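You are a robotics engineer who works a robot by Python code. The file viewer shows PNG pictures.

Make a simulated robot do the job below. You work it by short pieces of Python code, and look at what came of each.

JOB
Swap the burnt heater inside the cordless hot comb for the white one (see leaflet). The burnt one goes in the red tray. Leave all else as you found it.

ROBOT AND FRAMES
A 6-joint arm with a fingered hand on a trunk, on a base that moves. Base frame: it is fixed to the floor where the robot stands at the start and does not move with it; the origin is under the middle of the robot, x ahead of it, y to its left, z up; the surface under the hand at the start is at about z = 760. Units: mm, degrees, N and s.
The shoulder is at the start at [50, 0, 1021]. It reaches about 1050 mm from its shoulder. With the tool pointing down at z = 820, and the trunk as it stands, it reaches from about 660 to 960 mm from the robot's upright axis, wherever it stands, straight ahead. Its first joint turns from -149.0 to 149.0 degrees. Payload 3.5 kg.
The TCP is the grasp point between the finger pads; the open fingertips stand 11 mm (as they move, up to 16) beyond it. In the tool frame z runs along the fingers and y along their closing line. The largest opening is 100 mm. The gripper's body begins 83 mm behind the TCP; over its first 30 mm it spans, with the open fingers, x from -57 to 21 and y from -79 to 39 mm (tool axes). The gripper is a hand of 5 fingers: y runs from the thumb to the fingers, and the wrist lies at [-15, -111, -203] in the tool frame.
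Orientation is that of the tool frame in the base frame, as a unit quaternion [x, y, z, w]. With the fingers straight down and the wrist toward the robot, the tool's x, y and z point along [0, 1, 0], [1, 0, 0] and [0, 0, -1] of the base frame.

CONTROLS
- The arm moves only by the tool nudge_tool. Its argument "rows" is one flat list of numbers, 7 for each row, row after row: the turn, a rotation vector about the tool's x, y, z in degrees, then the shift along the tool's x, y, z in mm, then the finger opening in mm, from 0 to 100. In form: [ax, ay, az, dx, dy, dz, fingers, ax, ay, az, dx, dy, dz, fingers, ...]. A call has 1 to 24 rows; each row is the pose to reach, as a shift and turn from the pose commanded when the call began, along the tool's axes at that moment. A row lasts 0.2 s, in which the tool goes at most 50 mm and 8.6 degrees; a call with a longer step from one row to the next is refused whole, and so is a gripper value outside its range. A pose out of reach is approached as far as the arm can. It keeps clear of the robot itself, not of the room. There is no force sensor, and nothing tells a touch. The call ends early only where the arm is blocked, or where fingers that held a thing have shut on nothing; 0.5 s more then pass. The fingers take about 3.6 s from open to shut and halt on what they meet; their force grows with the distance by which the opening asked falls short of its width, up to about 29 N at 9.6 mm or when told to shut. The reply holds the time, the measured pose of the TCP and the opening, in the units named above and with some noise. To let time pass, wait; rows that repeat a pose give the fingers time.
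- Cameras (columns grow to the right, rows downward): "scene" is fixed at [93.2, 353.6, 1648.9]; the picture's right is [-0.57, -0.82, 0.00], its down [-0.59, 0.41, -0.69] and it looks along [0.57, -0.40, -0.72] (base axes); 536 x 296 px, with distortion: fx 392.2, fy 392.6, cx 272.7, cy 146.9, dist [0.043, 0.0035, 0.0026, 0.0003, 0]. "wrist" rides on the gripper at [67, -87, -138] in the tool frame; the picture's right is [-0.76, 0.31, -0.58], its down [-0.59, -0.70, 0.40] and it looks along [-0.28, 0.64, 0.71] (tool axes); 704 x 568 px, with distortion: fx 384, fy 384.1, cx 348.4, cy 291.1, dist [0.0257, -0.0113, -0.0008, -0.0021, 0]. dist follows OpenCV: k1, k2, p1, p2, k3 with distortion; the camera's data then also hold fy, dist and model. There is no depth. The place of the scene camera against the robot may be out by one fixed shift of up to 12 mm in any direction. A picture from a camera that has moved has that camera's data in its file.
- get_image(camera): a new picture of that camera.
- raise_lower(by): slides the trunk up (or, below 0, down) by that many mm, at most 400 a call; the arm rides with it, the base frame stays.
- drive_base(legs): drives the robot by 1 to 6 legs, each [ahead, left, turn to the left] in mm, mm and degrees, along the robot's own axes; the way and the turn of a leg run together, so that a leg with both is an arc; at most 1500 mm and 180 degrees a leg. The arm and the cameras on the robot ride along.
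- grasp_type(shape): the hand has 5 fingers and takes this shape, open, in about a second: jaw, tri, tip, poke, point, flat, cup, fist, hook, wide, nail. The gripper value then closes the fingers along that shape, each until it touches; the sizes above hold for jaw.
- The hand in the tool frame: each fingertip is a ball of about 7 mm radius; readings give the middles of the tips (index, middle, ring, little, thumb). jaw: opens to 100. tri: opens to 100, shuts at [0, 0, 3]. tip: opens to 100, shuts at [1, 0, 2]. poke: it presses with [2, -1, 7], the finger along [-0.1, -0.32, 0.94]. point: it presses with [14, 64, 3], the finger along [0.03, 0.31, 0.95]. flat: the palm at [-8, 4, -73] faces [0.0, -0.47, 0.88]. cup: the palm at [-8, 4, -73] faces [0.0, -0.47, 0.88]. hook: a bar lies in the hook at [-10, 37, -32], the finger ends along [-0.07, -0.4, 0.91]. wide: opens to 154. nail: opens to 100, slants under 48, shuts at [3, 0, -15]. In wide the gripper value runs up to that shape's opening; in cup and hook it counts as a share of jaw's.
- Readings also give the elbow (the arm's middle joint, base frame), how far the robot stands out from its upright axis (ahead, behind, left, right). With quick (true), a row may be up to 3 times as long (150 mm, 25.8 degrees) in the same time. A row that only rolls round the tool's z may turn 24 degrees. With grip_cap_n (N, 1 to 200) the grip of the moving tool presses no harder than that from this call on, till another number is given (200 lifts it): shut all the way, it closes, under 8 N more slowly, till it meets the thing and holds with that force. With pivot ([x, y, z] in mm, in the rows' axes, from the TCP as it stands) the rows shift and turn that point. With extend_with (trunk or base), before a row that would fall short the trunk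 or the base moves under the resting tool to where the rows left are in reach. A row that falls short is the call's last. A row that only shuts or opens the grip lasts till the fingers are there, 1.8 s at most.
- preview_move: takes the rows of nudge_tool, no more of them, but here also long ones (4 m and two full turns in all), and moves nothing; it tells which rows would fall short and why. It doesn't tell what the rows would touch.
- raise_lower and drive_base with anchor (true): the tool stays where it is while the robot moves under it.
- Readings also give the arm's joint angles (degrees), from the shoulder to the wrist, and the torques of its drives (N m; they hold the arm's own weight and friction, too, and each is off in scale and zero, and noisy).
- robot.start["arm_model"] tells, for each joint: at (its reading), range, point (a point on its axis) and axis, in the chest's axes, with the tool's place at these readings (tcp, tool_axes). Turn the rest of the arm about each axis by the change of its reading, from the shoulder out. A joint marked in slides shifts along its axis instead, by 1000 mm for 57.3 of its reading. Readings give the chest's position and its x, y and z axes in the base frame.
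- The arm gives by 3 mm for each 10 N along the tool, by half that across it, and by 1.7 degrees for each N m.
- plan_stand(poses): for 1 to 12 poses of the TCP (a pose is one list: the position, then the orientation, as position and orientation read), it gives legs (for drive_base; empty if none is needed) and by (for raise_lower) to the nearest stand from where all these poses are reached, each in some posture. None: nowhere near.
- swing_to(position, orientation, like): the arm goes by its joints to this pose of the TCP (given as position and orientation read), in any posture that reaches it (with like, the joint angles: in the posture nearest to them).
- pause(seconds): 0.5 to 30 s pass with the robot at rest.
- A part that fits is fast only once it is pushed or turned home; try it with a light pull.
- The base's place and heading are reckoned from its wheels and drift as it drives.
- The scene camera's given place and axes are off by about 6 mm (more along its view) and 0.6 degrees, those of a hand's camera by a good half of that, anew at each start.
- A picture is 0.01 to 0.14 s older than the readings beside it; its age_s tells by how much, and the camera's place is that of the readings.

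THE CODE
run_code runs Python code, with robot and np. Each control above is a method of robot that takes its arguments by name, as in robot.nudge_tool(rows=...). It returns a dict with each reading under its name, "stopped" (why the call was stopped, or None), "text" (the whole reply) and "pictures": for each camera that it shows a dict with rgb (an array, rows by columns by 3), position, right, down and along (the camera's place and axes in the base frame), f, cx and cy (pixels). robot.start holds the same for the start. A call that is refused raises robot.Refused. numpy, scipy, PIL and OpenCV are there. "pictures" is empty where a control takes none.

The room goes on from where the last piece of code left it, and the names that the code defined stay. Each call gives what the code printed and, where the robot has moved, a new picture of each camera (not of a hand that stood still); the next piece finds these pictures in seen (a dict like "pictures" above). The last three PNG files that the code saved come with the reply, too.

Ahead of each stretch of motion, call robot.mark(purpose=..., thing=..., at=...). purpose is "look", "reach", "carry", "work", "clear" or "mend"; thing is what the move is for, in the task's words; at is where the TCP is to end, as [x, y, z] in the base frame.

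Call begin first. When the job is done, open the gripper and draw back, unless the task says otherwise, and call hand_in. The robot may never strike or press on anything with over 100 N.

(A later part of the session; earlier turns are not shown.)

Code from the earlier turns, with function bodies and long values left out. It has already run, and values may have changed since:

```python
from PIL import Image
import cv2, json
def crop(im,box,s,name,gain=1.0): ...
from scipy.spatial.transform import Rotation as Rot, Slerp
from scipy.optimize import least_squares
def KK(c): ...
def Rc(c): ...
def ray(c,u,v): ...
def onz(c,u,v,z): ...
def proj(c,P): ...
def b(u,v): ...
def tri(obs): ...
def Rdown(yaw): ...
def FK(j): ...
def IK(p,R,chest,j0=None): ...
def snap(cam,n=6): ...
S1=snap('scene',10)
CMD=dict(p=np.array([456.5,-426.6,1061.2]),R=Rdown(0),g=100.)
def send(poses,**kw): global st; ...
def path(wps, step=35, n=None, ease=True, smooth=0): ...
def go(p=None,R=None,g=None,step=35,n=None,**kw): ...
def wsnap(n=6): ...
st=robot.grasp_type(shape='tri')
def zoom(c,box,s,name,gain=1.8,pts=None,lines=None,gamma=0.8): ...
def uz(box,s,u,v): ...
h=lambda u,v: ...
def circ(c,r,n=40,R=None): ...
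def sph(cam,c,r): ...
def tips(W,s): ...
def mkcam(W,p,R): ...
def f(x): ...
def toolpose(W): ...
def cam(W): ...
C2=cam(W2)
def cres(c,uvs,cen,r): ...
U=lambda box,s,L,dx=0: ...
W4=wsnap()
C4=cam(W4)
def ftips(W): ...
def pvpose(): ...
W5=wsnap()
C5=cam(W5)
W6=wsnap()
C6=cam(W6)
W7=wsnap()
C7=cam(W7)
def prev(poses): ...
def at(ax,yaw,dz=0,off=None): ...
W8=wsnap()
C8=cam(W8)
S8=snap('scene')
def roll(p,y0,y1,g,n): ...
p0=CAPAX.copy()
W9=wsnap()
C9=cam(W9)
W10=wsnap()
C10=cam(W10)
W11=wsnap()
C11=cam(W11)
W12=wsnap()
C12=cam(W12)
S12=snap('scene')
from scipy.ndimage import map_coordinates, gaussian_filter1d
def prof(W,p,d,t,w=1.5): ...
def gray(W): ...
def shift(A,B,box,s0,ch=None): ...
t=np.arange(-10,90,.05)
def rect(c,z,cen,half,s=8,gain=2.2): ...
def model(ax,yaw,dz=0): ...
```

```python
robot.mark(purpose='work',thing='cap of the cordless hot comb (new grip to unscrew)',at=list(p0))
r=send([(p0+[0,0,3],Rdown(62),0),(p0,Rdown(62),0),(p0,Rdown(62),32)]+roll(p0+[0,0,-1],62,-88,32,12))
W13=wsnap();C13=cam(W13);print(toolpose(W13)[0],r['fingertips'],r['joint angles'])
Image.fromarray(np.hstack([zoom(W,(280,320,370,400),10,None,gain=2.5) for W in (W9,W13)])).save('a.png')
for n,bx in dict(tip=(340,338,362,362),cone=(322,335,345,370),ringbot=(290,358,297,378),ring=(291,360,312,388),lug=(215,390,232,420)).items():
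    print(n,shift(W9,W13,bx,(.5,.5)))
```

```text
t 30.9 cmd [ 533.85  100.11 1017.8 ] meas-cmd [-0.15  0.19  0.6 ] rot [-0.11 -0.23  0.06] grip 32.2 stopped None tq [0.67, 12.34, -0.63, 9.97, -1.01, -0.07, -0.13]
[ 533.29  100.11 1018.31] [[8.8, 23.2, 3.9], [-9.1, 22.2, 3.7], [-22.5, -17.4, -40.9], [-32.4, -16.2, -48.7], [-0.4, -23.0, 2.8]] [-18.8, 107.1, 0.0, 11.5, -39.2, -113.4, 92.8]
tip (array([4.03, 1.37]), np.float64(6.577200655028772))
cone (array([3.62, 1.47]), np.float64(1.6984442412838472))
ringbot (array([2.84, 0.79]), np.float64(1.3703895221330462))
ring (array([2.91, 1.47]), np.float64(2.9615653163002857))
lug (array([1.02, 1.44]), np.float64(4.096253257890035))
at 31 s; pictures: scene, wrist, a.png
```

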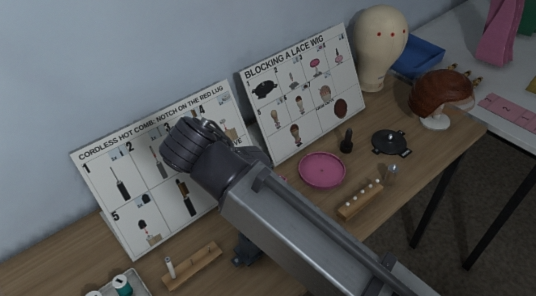

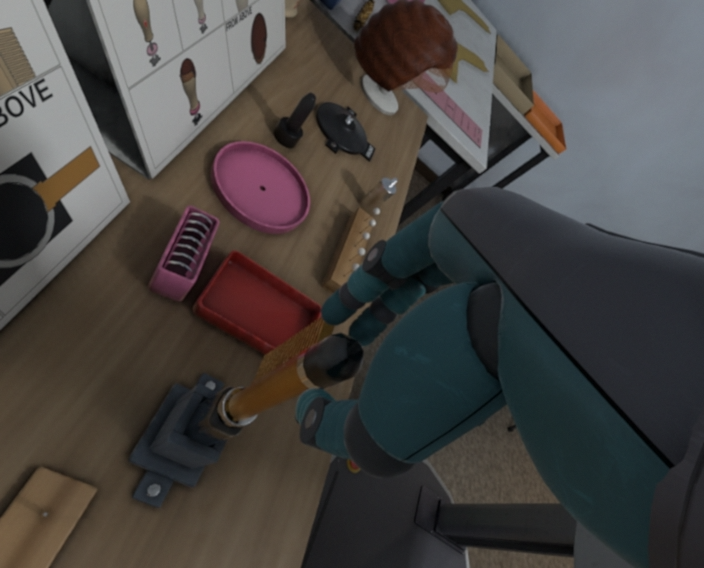

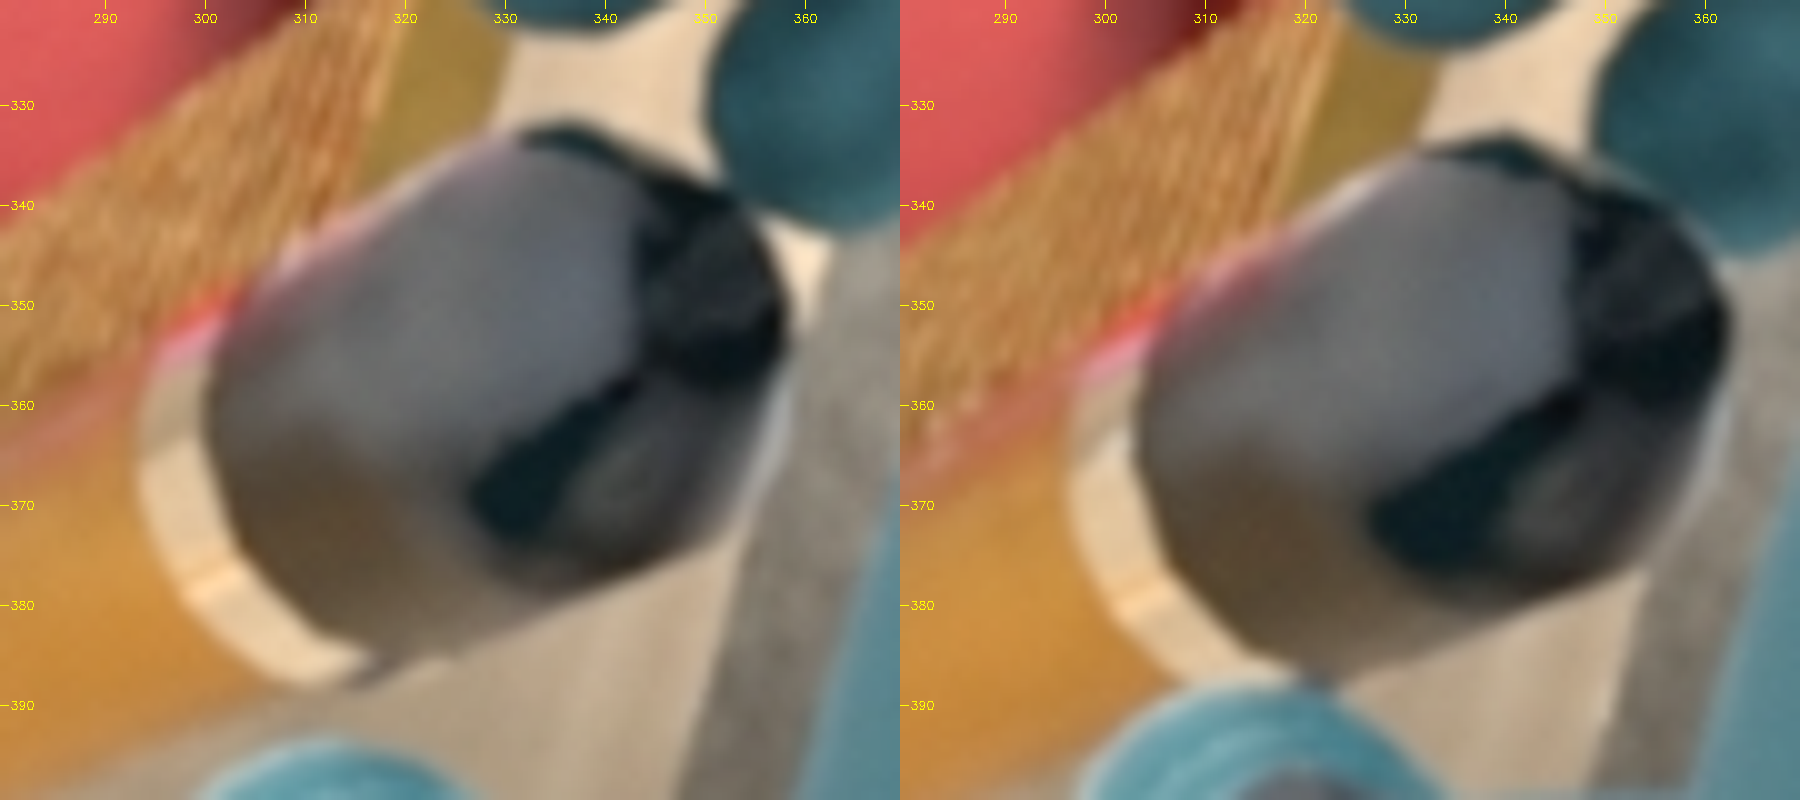

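```python
ws=[(C4,0),(C5,0),(C7,19),(C8,3),(C9,0),(C10,0),(C12,9),(C13,0)]
ims=[rect(c,1005.5+dz,(534.5,100.5),15,15,gain=2.5) for c,dz in ws]
Image.fromarray(np.vstack([np.hstack(ims[:4]),np.hstack(ims[4:])])).save('a.png')
ims=[zoom(c,(288,335,338,395),9,None,gain=2.5) for c,dz in ws]
Image.fromarray(np.vstack([np.hstack(ims[:4]),np.hstack(ims[4:])])).save('b.png')
X1=onz(C9,294,370,1000);X2=onz(C9,352,350,1033)
print(proj(C13,X1)-[294,370],proj(C13,X2)-[352,350],proj(C13,onz(C9,222,405,908))-[222,405])
```

```text
[[ 3.33 -0.61]] [[ 4.8  -0.83]] [[ 1.42 -0.37]]
at 31 s; pictures: a.png, b.png
```

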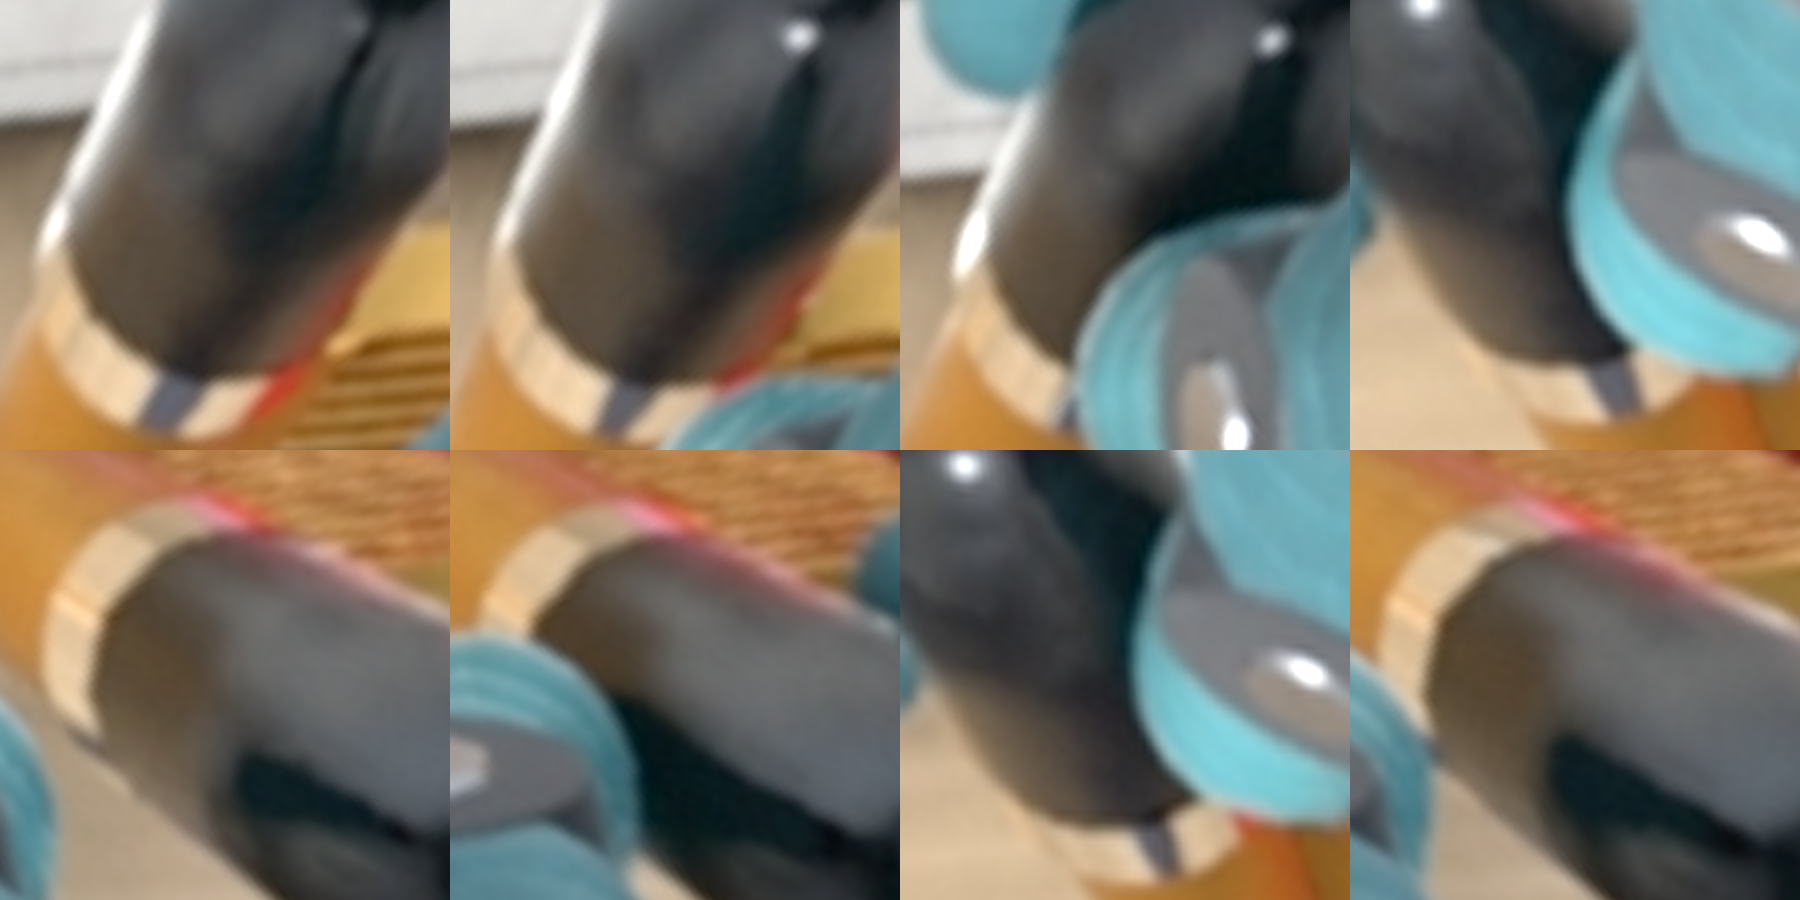

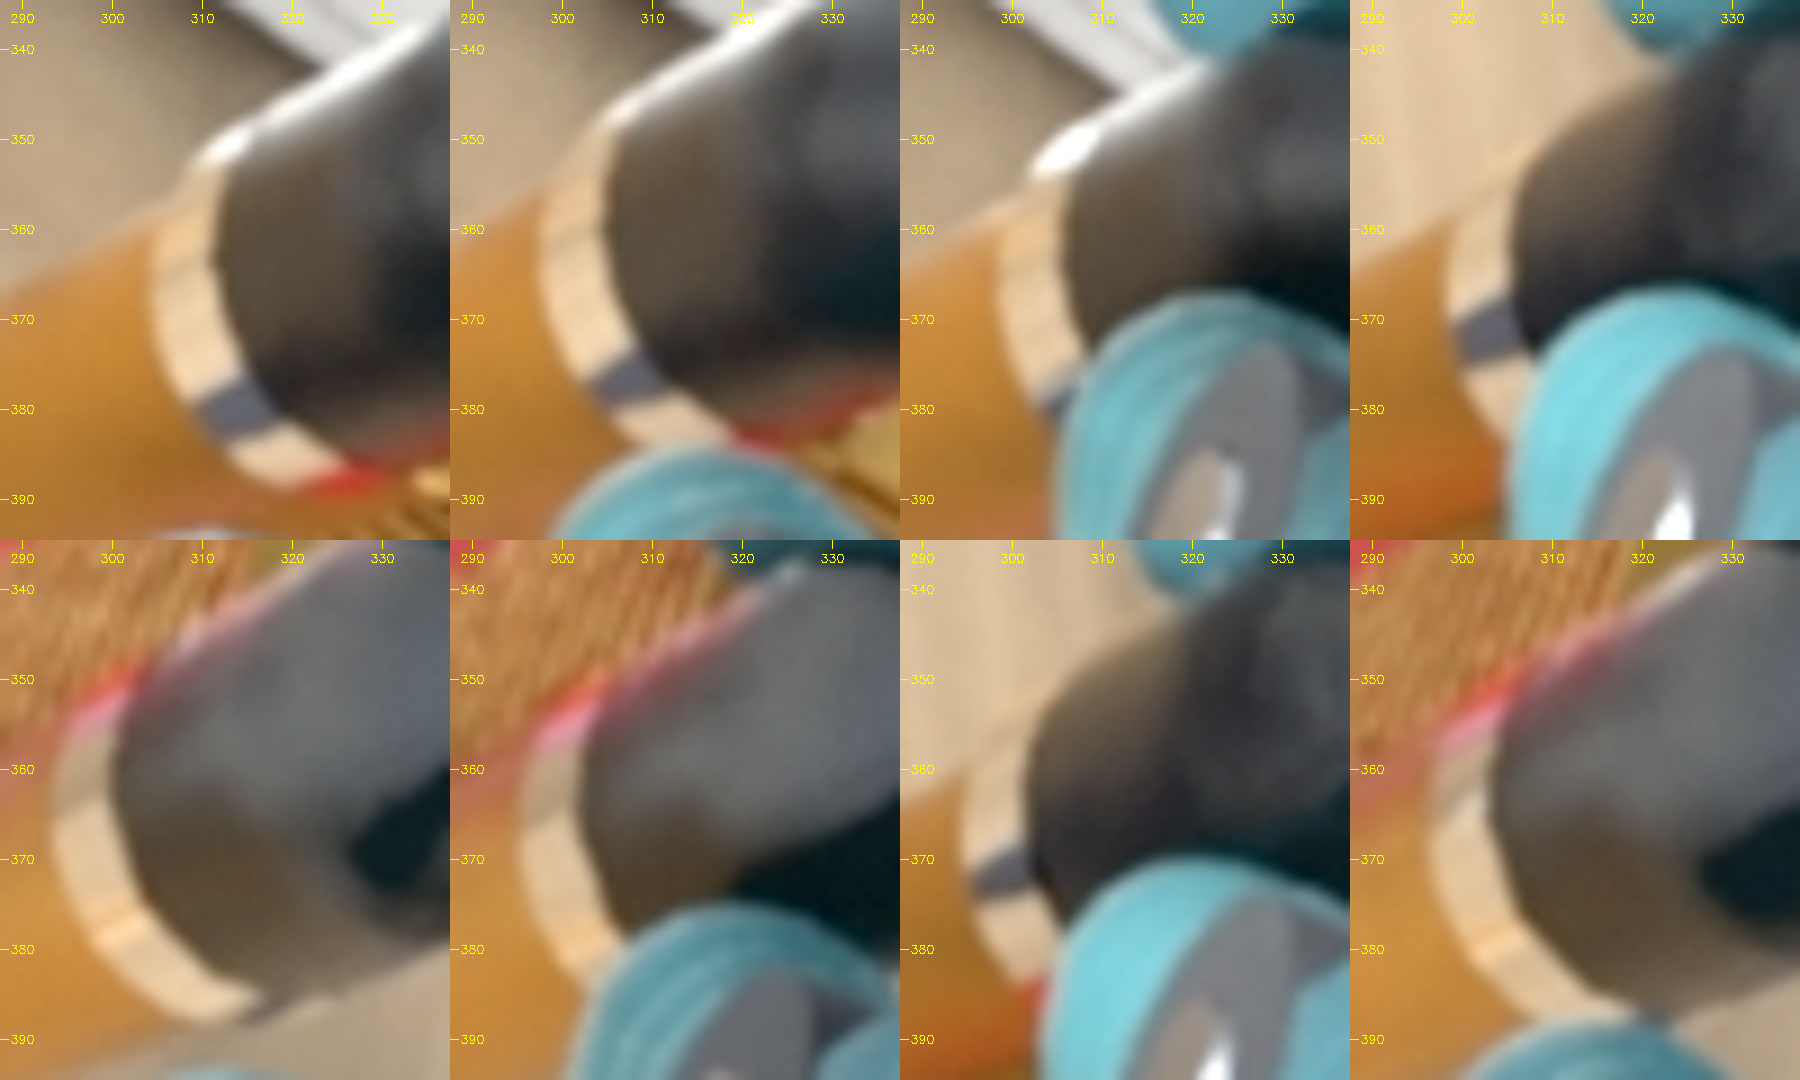

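```python
def edge_r(c,z,cen,angs,r0=7,r1=13):
    rr=np.arange(r0,r1,.03);out=[]
    for a in angs:
        P=np.c_[cen[0]+rr*np.cos(np.radians(a)),cen[1]+rr*np.sin(np.radians(a)),np.full(len(rr),z)]
        uv=proj(c,P);v=map_coordinates(c['rgb'][...,0],[uv[:,1],uv[:,0]],order=3)
        g=np.gradient(gaussian_filter1d(v,6));out.append(rr[g.argmax()])
    return np.array(out)
img=np.full((1000,1500,3),255,np.uint8)
for k,(n,c,dz,a0,a1) in enumerate((('4',C4,0,100,200),('5',C5,0,100,200),('7',C7,19,100,160),('8',C8,3,150,215),('9',C9,0,15,115),('10',C10,0,15,80),('11',C11,1,150,220),('12',C12,9,150,220),('13',C13,0,15,110))):
    A=np.arange(a0,a1,1.);cen=np.array([534.5,100.5])
    if n in('9','10','13'): A=A
    for it in range(3):
        r_=edge_r(c,1005.5+dz,cen,A,*((7,12.3) if it==0 else (8.8,11)));P=cen+r_[:,None]*np.c_[np.cos(np.radians(A)),np.sin(np.radians(A))]
        cen=least_squares(lambda x:np.linalg.norm(P-x,axis=1)-9.8,cen,loss='soft_l1',f_scale=.2).x
    r_=np.linalg.norm(P-cen,axis=1)-9.8
    cv2.polylines(img,[np.c_[A*6+30,60+k*105-r_*130].astype(np.int32)],False,(0,0,200),2);cv2.putText(img,n,(5,60+k*105),0,.7,(0,0,0),2)
    print(n,cen)
for a in range(0,240,15): cv2.line(img,(a*6+30,0),(a*6+30,1000),(200,200,200),1);cv2.putText(img,str(a),(a*6+20,990),0,.5,(0,0,0),1)
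Image.fromarray(img).save('a.png')
```

```text
4 [533.8  101.12]
5 [533.41 101.17]
7 [533.59  99.97]
8 [534.67 101.27]
9 [534.23  99.65]
10 [534.1  100.87]
11 [532.26 100.86]
12 [533.87 101.65]
13 [533.97 100.71]
at 31 s; pictures: a.png
```

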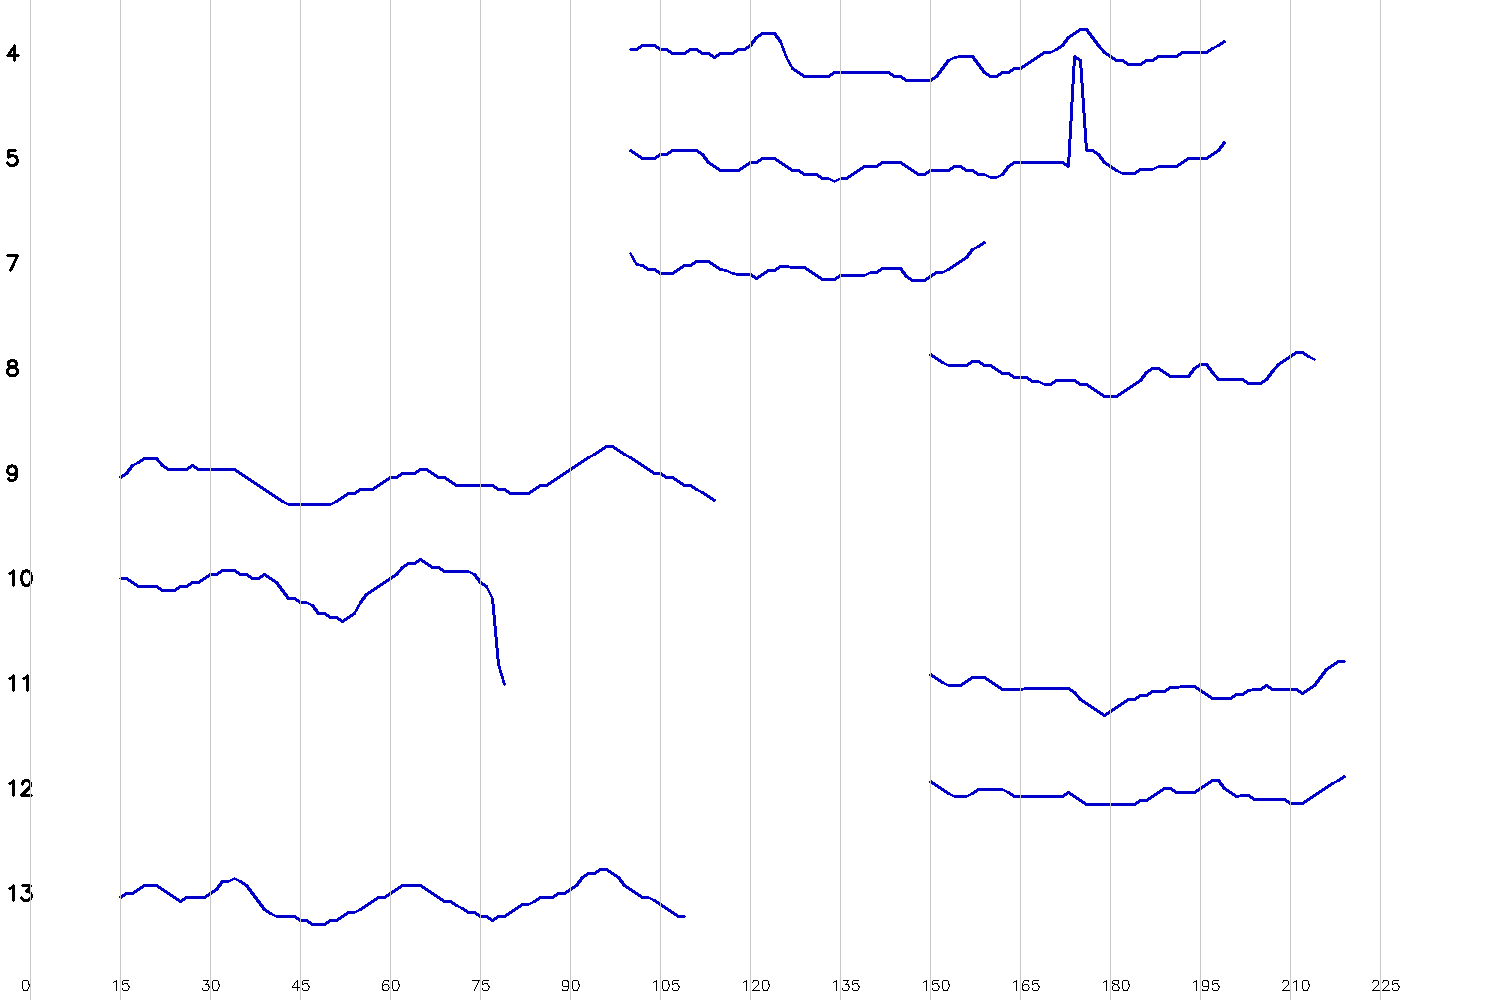

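```python
robot.mark(purpose='work',thing='cap of the cordless hot comb (unscrew)',at=list(p0))
pp=CMD['p'].copy()
r=send([(pp,Rdown(-88),0),(pp,Rdown(-87),0),(pp,Rdown(-85),0),(pp,Rdown(-81),0),(pp,Rdown(-77),0),(pp,Rdown(-72),0)],grip_cap_n=200)
W14=wsnap(12);C14=cam(W14);print(toolpose(W14)[0],r['fingertips'],r['joint angles'])
def edgeplot(items,name):
    img=np.full((130*len(items)+60,1500,3),255,np.uint8)
    for k,(n,c,dz,a0,a1) in enumerate(items):
        A=np.arange(a0,a1,1.);cen=np.array([534.,100.5])
        for it in range(3):
            r_=edge_r(c,1005.5+dz,cen,A,*((7,12.3) if it==0 else (8.8,11)));P=cen+r_[:,None]*np.c_[np.cos(np.radians(A)),np.sin(np.radians(A))]
            cen=least_squares(lambda x:np.linalg.norm(P-x,axis=1)-9.8,cen,loss='soft_l1',f_scale=.2).x
        r_=np.linalg.norm(P-cen,axis=1)-9.8
        cv2.polylines(img,[np.c_[A*6+30,60+k*130-r_*130].astype(np.int32)],False,(0,0,200),2);cv2.putText(img,n,(5,60+k*130),0,.7,(0,0,0),2);print(n,cen)
    for a in range(0,240,15): cv2.line(img,(a*6+30,0),(a*6+30,1000),(200,200,200),1);cv2.putText(img,str(a),(a*6+20,img.shape[0]-10),0,.5,(0,0,0),1)
    Image.fromarray(img).save(name)
edgeplot([('9',C9,0,15,115),('13',C13,0,15,110),('14',C14,0,15,88)],'a.png')
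Image.fromarray(np.hstack([zoom(W,(280,320,370,400),10,None,gain=2.5) for W in (W13,W14)])).save('b.png')
```

```text
t 34.1 cmd [ 533.85  100.11 1017.8 ] meas-cmd [-0.95 -0.61  0.7 ] rot [-0.23 -0.04 -0.17] grip 12.0 stopped None tq [0.44, 12.5, -0.69, 12.6, -1.46, 0.39, 0.07]
[ 533.79   98.71 1019.02] [[8.5, 12.6, 2.3], [-8.1, 11.4, 3.0], [-23.7, -20.5, -55.2], [-30.7, -16.6, -63.1], [0.6, -14.7, 2.0]] [-18.8, 107.9, 0.0, 9.8, -38.7, -104.8, 79.8]
9 [534.23  99.65]
13 [533.97 100.71]
14 [535.18  98.76]
at 34 s; pictures: scene, wrist, a.png, b.png
```

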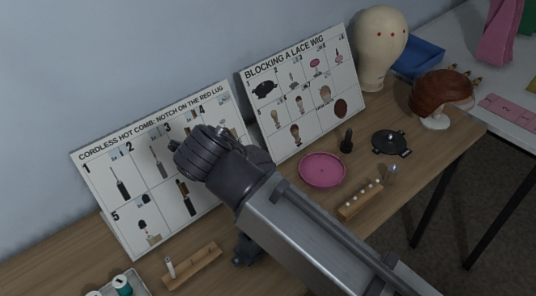

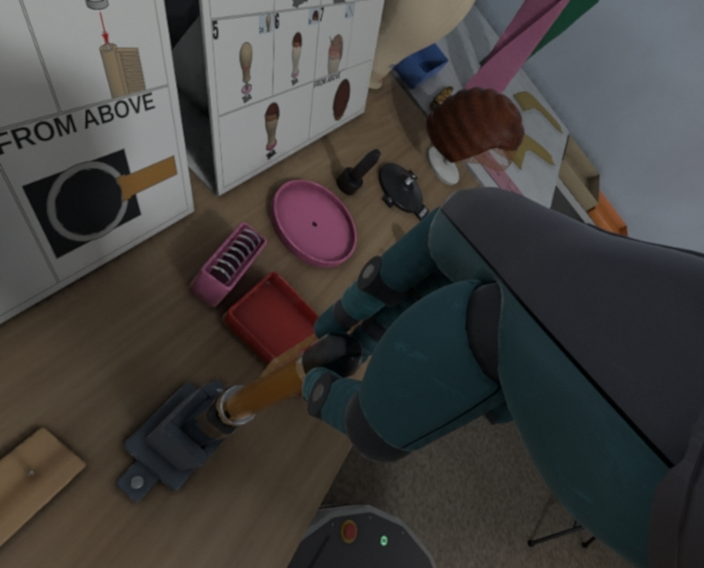

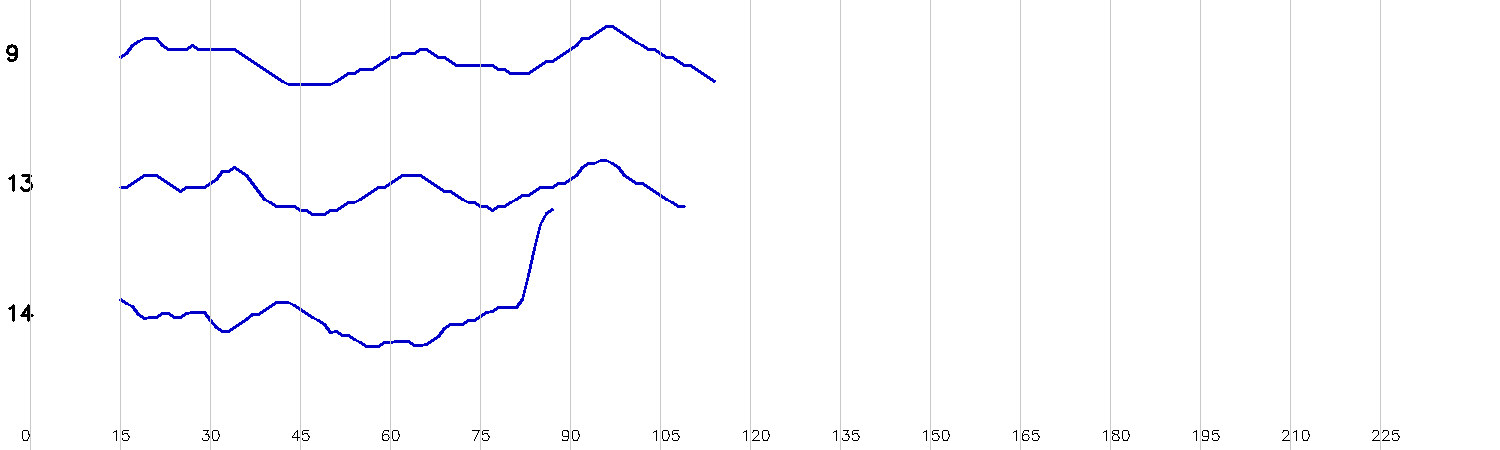

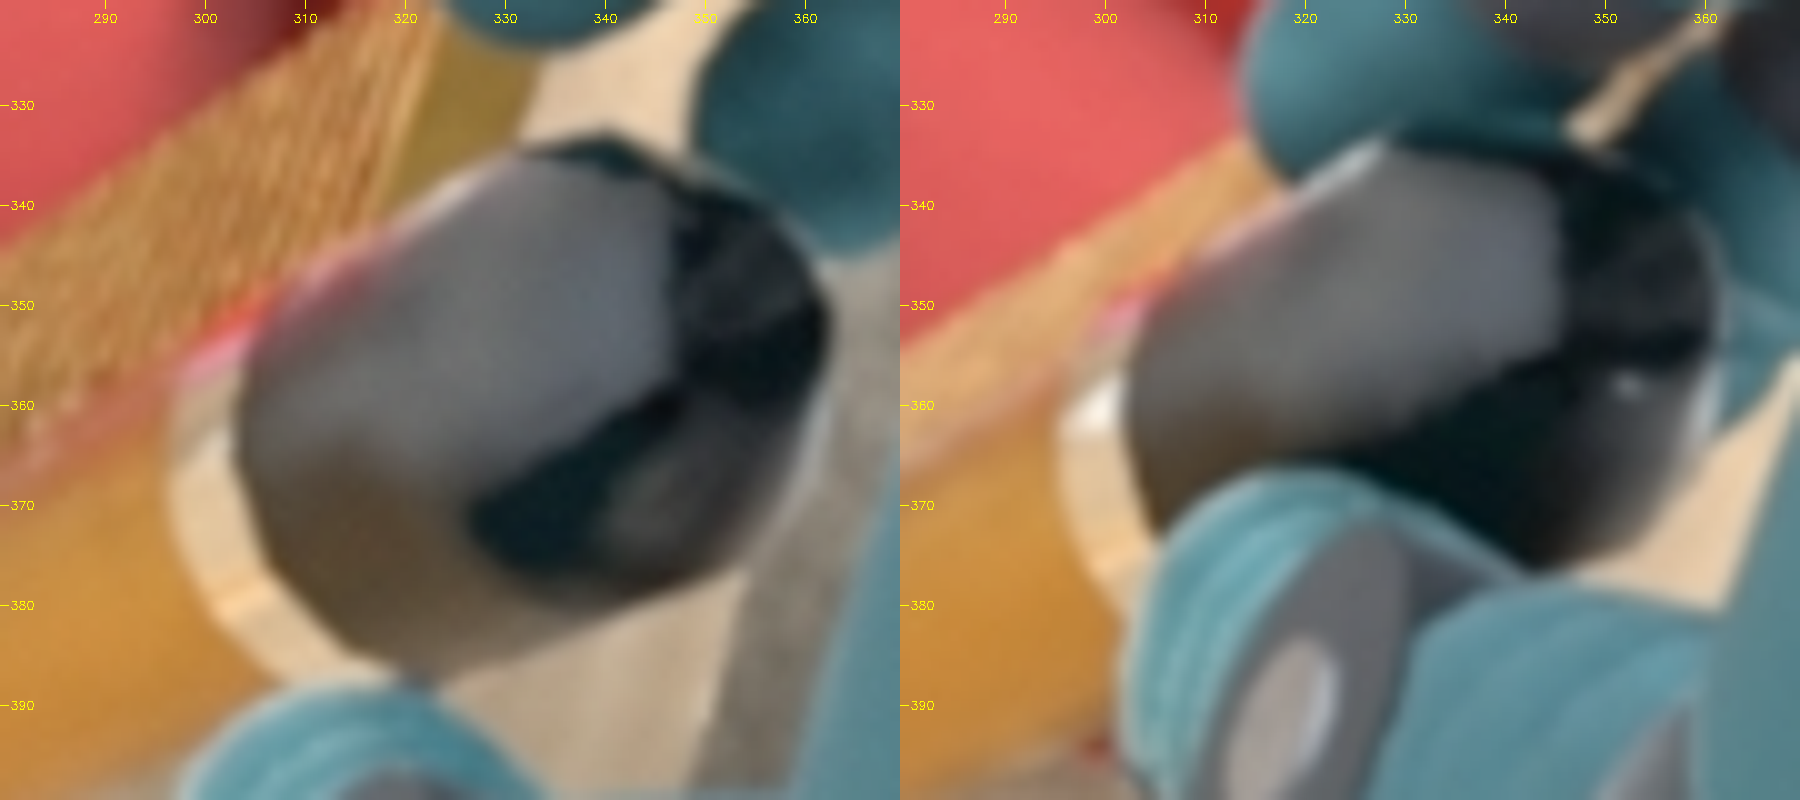

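```python
P=roll(pp,-72,62,0,17)
P=[(p+[0,0,min(6,.6*i)],R,g) for i,(p,R,g) in enumerate(P)]
r=send(P)
W15=wsnap(10);C15=cam(W15);S15=snap('scene');print(toolpose(W15)[0],r['fingertips'],r['joint angles'])
for n,bx in dict(highlight=(341,344,352,356),tip=(355,342,368,358),capband=(316,348,330,362),ringbot=(295,358,302,368),ringtop=(302,356,309,367),lug=(225,399,236,410),logo=(205,404,216,422)).items():
    print(n,shift(W8,W15,bx,(-2.5,0)))
Image.fromarray(np.hstack([zoom(W,(285,325,370,395),10,None,gain=2.5) for W in (W8,W15)])).save('a.png')
```

```text
t 37.9 cmd [ 533.85  100.11 1023.8 ] meas-cmd [-0.25 -0.81 -0.1 ] rot [-0.11  0.03  0.12] grip 10.9 stopped None tq [0.64, 11.79, -0.56, 13.55, 1.32, 0.77, 0.05]
[ 533.82  100.17 1023.81] [[8.2, 11.9, 2.7], [-9.3, 10.0, 3.2], [-23.2, -18.5, -55.5], [-32.7, -17.2, -63.7], [-0.1, -14.1, 2.0]] [0.7, 109.0, 0.0, 8.7, 32.3, -90.0, -57.2]
highlight (array([-0.81, -0.87]), np.float64(3.36485275068025))
tip (array([-0.26, -0.07]), np.float64(3.394127581213936))
capband (array([-1.04, -1.12]), np.float64(0.7416870850933236))
ringbot (array([-1.51,  0.51]), np.float64(1.2003052841288504))
ringtop (array([-1.28,  0.18]), np.float64(1.3969608755334229))
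lug (array([-1.39, -1.27]), np.float64(5.771138085602478))
logo (array([-1.63, -1.64]), np.float64(2.9125844242177963))
at 38 s; pictures: scene, wrist, a.png
```

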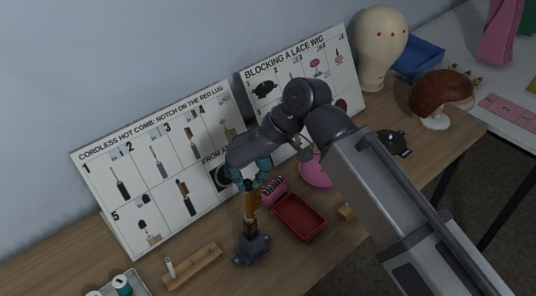

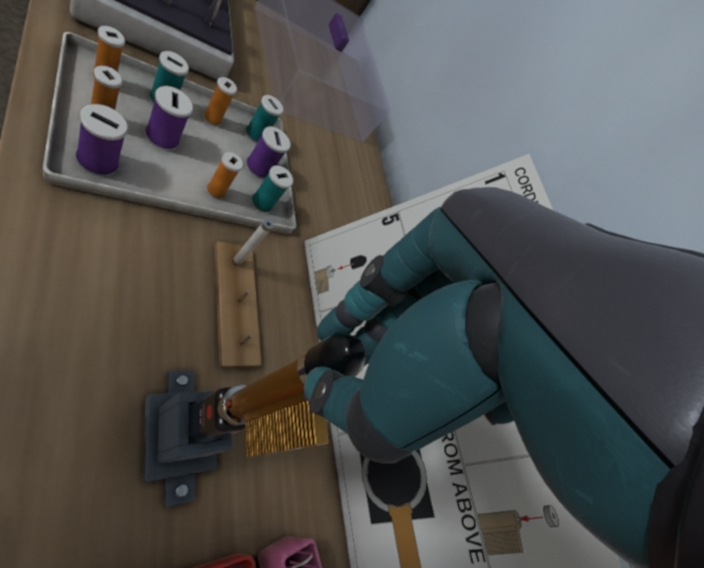

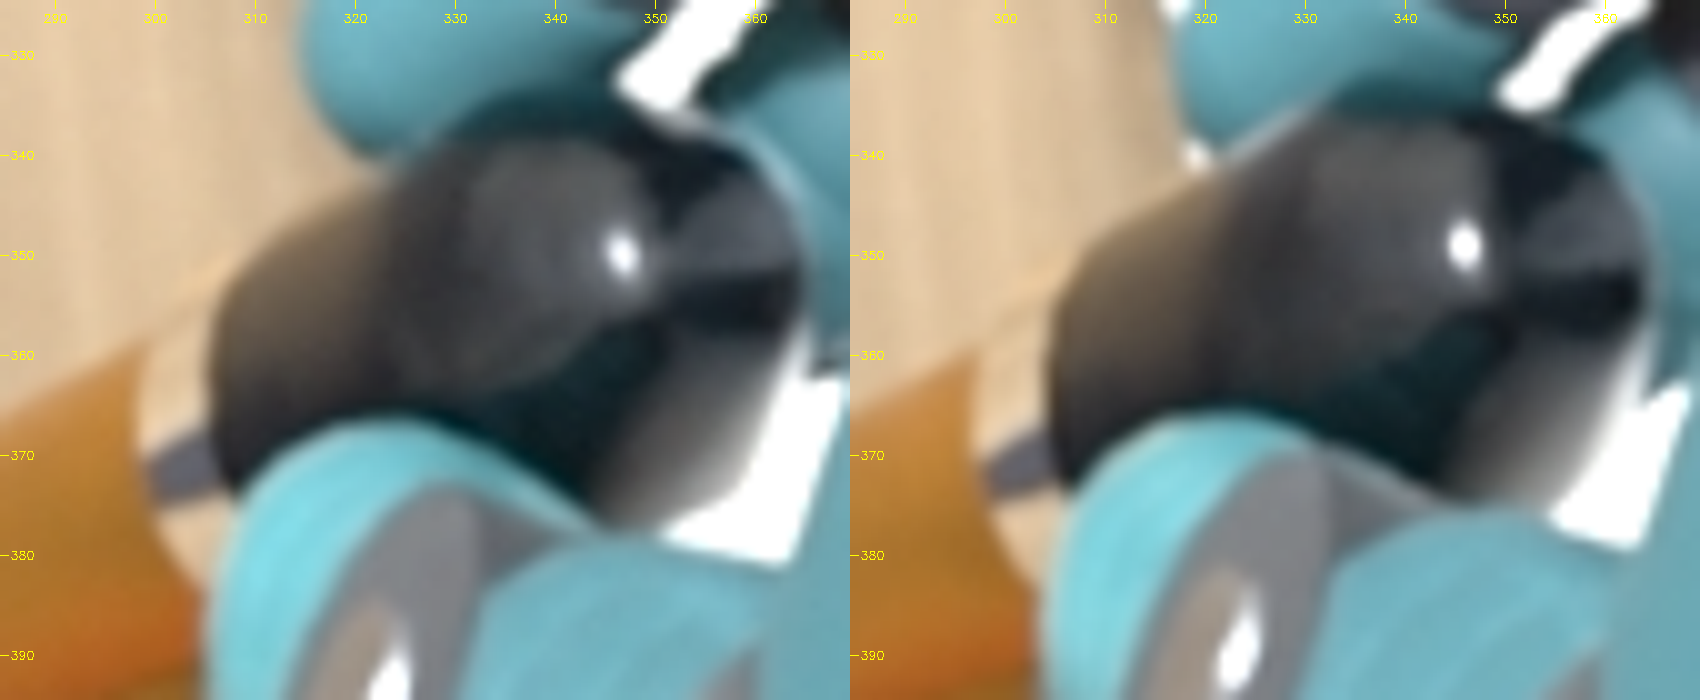

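```python
TURN=356
def ringx(W):
    t=np.arange(-18,14,.05);P=prof(W,(298.5,364),(0.93,-0.37),t,1);g=np.gradient(gaussian_filter1d(P[:,2],10))
    from scipy.signal import find_peaks
    pk=find_peaks(g,height=g.max()*.4)[0];return t[pk[0]]
def stroke_off():
    global TURN
    robot.mark(purpose='work',thing='cap of the cordless hot comb (unscrew)',at=list(p0))
    pb=p0+[0,0,-1+TURN/360*.7]
    send([(pb+[0,0,.5],Rdown(62),0),(pb+[0,0,.5],Rdown(62),32)]+roll(pb,62,-88,32,12)+[(pb,Rdown(-88),0)])
    P=roll(pb,-88,62,0,16);P=[(p+[0,0,min(5,.5*i)],R,g) for i,(p,R,g) in enumerate(P)]
    r=send(P);TURN+=150
    W=wsnap(8);tip=shift(W8,W,(355,342,368,358),(-1,0))[0];lg=shift(W8,W,(205,404,216,422),(-2,0))[0]
    gap=tip[0]-(ringx(W)-ringx(W8))*.93
    print(TURN,'tip',tip,'logo',lg,'gap px',gap,r['fingertips']);return W,gap
UN=[]
for k in range(2):
    W,gap=stroke_off();UN.append(W)
    if gap>TURN/360*1.4+1.5 or st['stopped']: break
Image.fromarray(np.hstack([zoom(W,(280,325,370,395),7,None,gain=2.5) for W in [W15]+UN])).save('a.png')
```

```text
t 43.7 cmd [ 533.85  100.11 1018.49] meas-cmd [0.25 0.19 1.51] rot [-0.35  0.11  0.06] grip 13.9 stopped None tq [0.19, 12.5, 0.29, 11.43, -1.33, 0.04, 0.06]
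t 47.4 cmd [ 533.85  100.11 1023.49] meas-cmd [-0.35 -0.71  1.21] rot [0.25 0.06 0.23] grip 1.3 stopped None tq [-2.18, 12.63, -0.52, 11.79, 2.28, 0.44, 0.02]
506 tip [-3.2  -9.47] logo [-1.89 -2.73] gap px 0.5698935172055068 [[10.9, 15.3, 4.2], [-10.2, -7.0, -1.9], [-22.9, -19.5, -55.6], [-31.4, -17.0, -62.6], [1.0, -9.7, 2.1]]
t 53.3 cmd [ 533.85  100.11 1018.78] meas-cmd [0.45 0.09 1.62] rot [-0.11 -0.12  0.18] grip 12.1 stopped None tq [0.59, 12.33, 0.2, 12.01, -1.07, 0.05, 0.06]
t 57.0 cmd [ 533.85  100.11 1023.78] meas-cmd [-0.45 -2.41 -1.38] rot [ 0.19 -0.17 -0.02] grip 2.3 stopped None tq [-2.57, 11.75, -0.53, 12.61, 1.67, 0.65, 0.09]
656 tip [-2.69 -9.94] logo [-3.14 -3.36] gap px 0.9825579258217885 [[9.0, 17.0, 4.4], [-10.7, -7.5, -3.7], [-23.1, -20.2, -54.7], [-31.8, -17.6, -62.8], [1.1, -9.9, 2.6]]
at 57 s; pictures: scene, wrist, a.png
```

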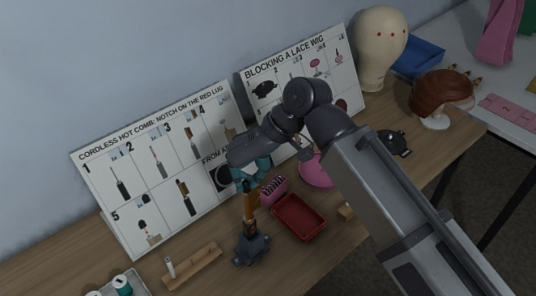

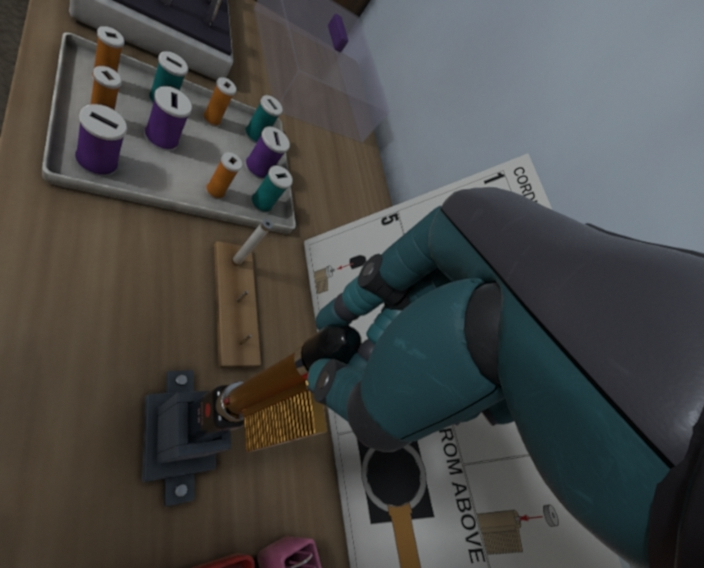

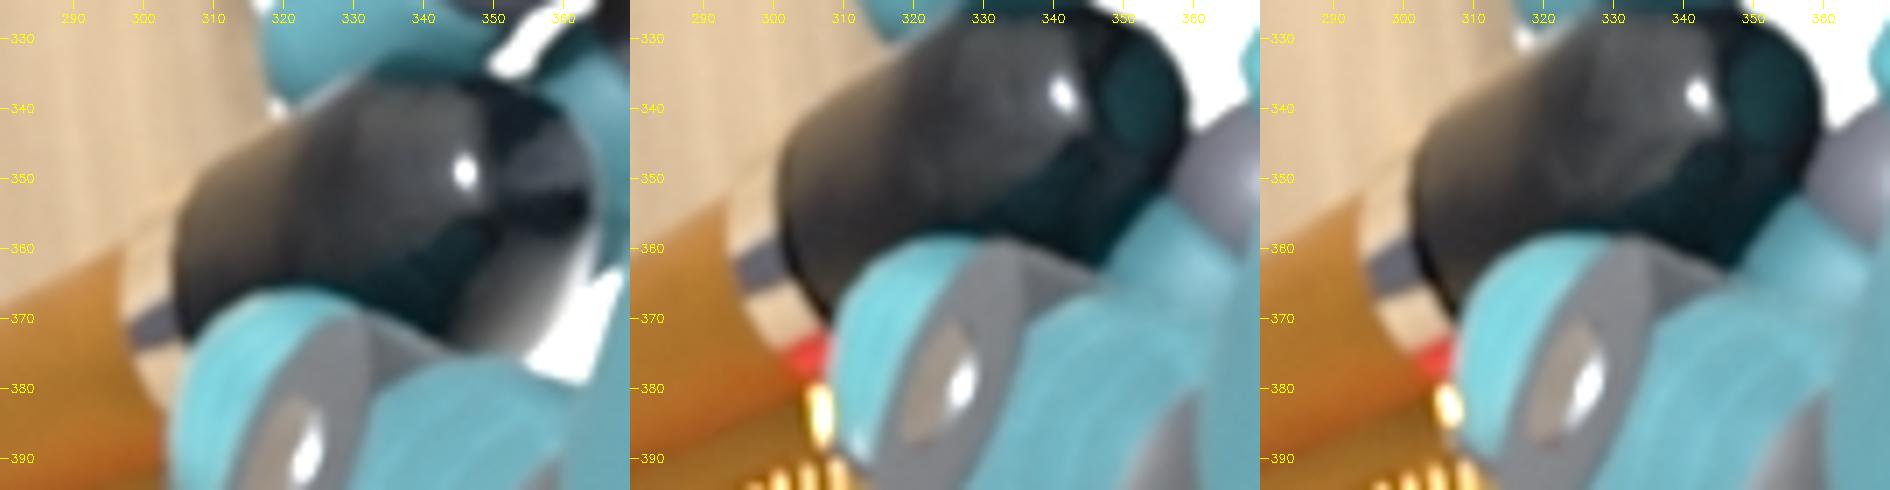

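```python
def stroke_off(F=11):
    global TURN,WB
    robot.mark(purpose='work',thing='cap of the cordless hot comb (unscrew)',at=list(p0))
    pb=p0+[0,0,-1.8+TURN/360*.7]
    send([(pb+[0,0,1],Rdown(62),0),(pb+[0,0,1],Rdown(62),32)]+roll(pb,62,-88,32,12)+[(pb,Rdown(-88),0)],grip_cap_n=F)
    WB=wsnap(6);print(st['fingertips'])
    P=roll(pb,-88,62,0,16);P=[(p+[0,0,min(5,.5*i)],R,g) for i,(p,R,g) in enumerate(P)]
    r=send(P);TURN+=150
    W=wsnap(8);tip=shift(W8,W,(355,342,368,358),(-1,0))[0];lg=shift(W8,W,(205,404,216,422),(-2,0))[0]
    gap=tip[0]-(ringx(W)-ringx(W8))*.93
    print(TURN,'tip',tip,'logo',lg,'gap px',gap,r['fingertips']);return W,gap
W,gap=stroke_off();UN.append(W)
Image.fromarray(np.hstack([zoom(W,(280,325,370,395),7,None,gain=2.5) for W in [W15,WB,UN[-1]]])).save('a.png')
```

```text
t 62.9 cmd [ 533.85  100.11 1018.28] meas-cmd [-0.55  0.09  2.22] rot [ 0.   -0.23 -0.05] grip 14.0 stopped None tq [0.24, 11.94, 0.13, 11.35, -1.01, 0.06, 0.01]
[[8.1, 13.5, 3.9], [-7.8, 11.6, 2.7], [-23.0, -18.5, -46.4], [-31.4, -17.8, -55.1], [1.0, -16.0, 3.2]]
t 66.6 cmd [ 533.85  100.11 1023.28] meas-cmd [ 1.15 -0.41 -0.18] rot [ 0.11 -0.5   0.23] grip 13.0 stopped None tq [-0.35, 12.49, -0.39, 13.54, 1.52, 0.6, -0.03]
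806 tip [-4.59 -0.56] logo [-4.19  0.26] gap px 1.6909201623070382 [[9.4, 12.8, 3.6], [-8.7, 11.3, 2.7], [-22.8, -18.7, -55.4], [-32.6, -17.5, -63.1], [0.6, -15.2, 2.6]]
at 67 s; pictures: scene, wrist, a.png
```

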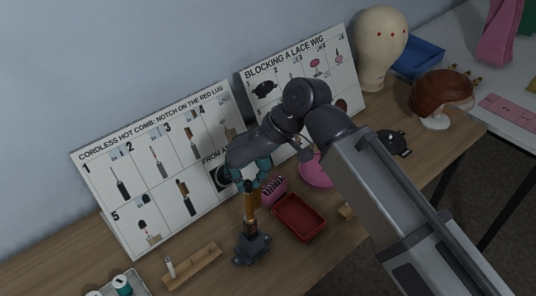

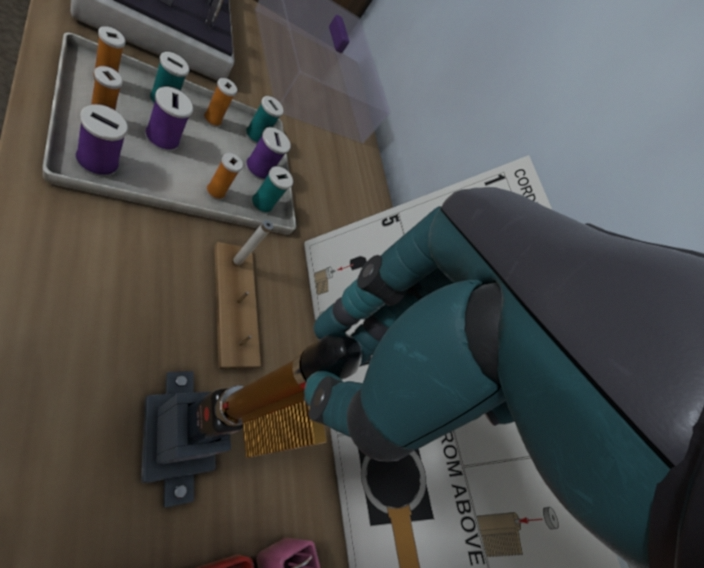

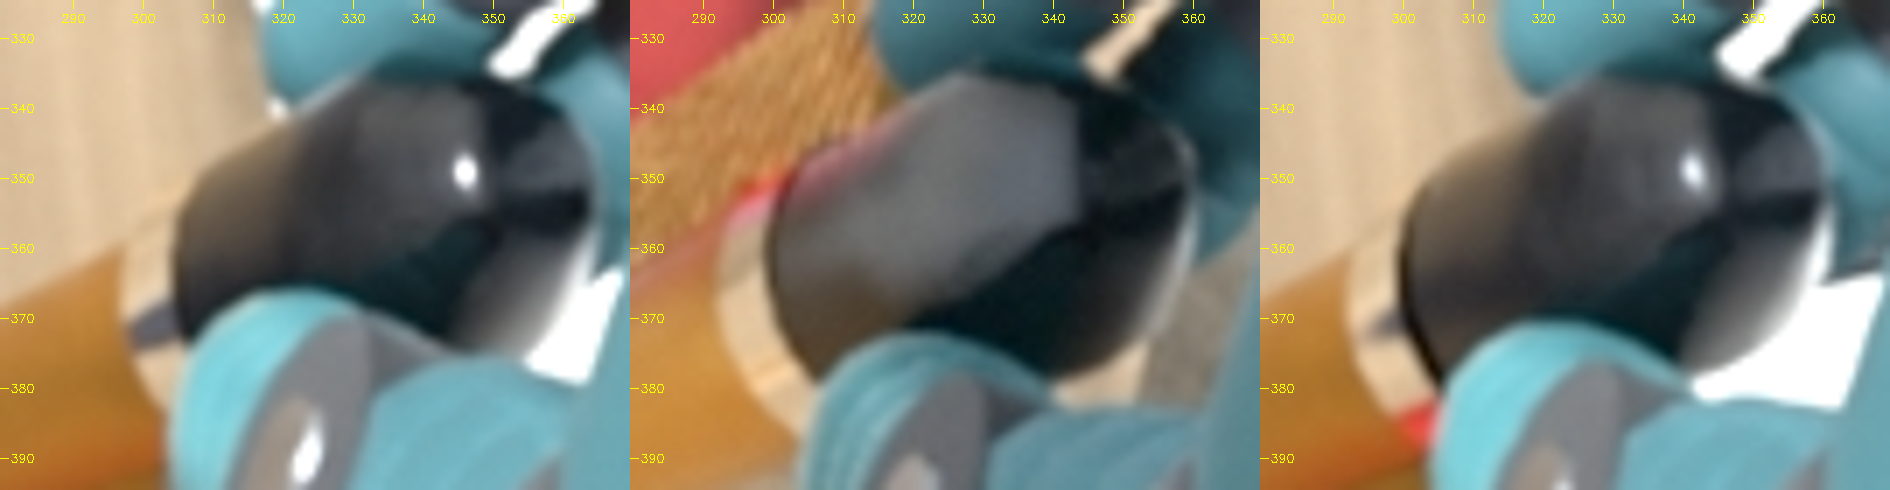

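```python
def stroke_off(F=11):
    global TURN
    robot.mark(purpose='work',thing='cap of the cordless hot comb (unscrew)',at=list(p0))
    pb=p0+[0,0,-2.8+TURN/360*.65]
    send([(pb+[0,0,1.5],Rdown(62),0),(pb+[0,0,1.5],Rdown(62),32)]+roll(pb,62,-88,32,12)+[(pb,Rdown(-88),0)],grip_cap_n=F)
    P=roll(pb,-88,62,0,16);P=[(p+[0,0,min(6,1+.5*i)],R,g) for i,(p,R,g) in enumerate(P)]
    r=send(P);TURN+=150
    W=wsnap(8);tip=shift(W8,W,(355,342,368,358),(-2,0))[0];lg=shift(W8,W,(205,404,216,422),(-2,0))[0]
    gap=tip[0]-(ringx(W)-ringx(W8))*.93
    print(TURN,'tip',tip,'logo',lg,'gap px',gap,r['fingertips']);return W,gap
n0=len(UN)
for k in range(3):
    g0=gap;W,gap=stroke_off();UN.append(W)
    if gap>g0+1.5 or gap<g0 or st['stopped'] or st['gripper_width']<8: break
Image.fromarray(np.hstack([zoom(W,(280,325,370,395),7,None,gain=2.5) for W in UN[-3:]])).save('a.png')
```

```text
t 73.3 cmd [ 533.85  100.11 1017.46] meas-cmd [-1.85  0.49  2.14] rot [-0.11 -0.35  0.18] grip 12.1 stopped None tq [0.22, 10.61, 0.09, 10.51, -0.66, -0.06, 0.01]
t 76.9 cmd [ 533.85  100.11 1023.46] meas-cmd [0.45 0.69 0.34] rot [ 0.11 -0.5  -0.13] grip 12.7 stopped None tq [-0.12, 11.79, -0.29, 13.79, 1.47, 0.57, 0.11]
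956 tip [-3.77 -2.06] logo [-5.16 -0.04] gap px 2.833842470886625 [[8.0, 13.3, 2.8], [-9.0, 11.0, 3.8], [-22.6, -18.9, -54.7], [-32.0, -17.7, -63.1], [0.4, -15.0, 3.6]]
t 82.7 cmd [ 533.85  100.11 1017.73] meas-cmd [0.35 0.79 0.27] rot [-0.11 -0.23  0.06] grip 14.1 stopped None tq [-0.25, 12.14, -0.07, 11.72, -0.98, -0.07, 0.03]
t 86.3 cmd [ 533.85  100.11 1023.73] meas-cmd [ 0.05 -0.61 -0.43] rot [ 0.31 -0.19  0.34] grip 13.1 stopped None tq [0.75, 12.76, -0.67, 13.94, 1.77, 0.56, 0.07]
1106 tip [-2.62 -1.22] logo [-2.81  0.37] gap px 2.8635898386460994 [[9.8, 13.0, 2.9], [-9.1, 12.1, 3.8], [-23.5, -19.0, -54.1], [-31.5, -17.0, -63.1], [0.4, -15.5, 3.2]]
t 92.2 cmd [ 533.85  100.11 1018.  ] meas-cmd [0.15 0.59 1.5 ] rot [-0.11 -0.12  0.18] grip 12.6 stopped None tq [0.25, 12.44, -0.68, 11.73, -1.2, 0.02, 0.05]
t 95.9 cmd [ 533.85  100.11 1024.  ] meas-cmd [-0.55 -0.91 -1.1 ] rot [ 0.11 -0.03 -0.13] grip 11.4 stopped None tq [0.11, 11.5, 0.45, 13.35, 1.53, 0.64, 0.07]
1256 tip [-1.99 -1.04] logo [-2.07 -0.01] gap px 3.036533052510325 [[7.7, 12.8, 2.8], [-9.6, 11.2, 4.0], [-22.8, -19.4, -55.3], [-32.0, -16.2, -62.9], [-0.2, -14.3, 2.3]]
at 96 s; pictures: scene, wrist, a.png
```

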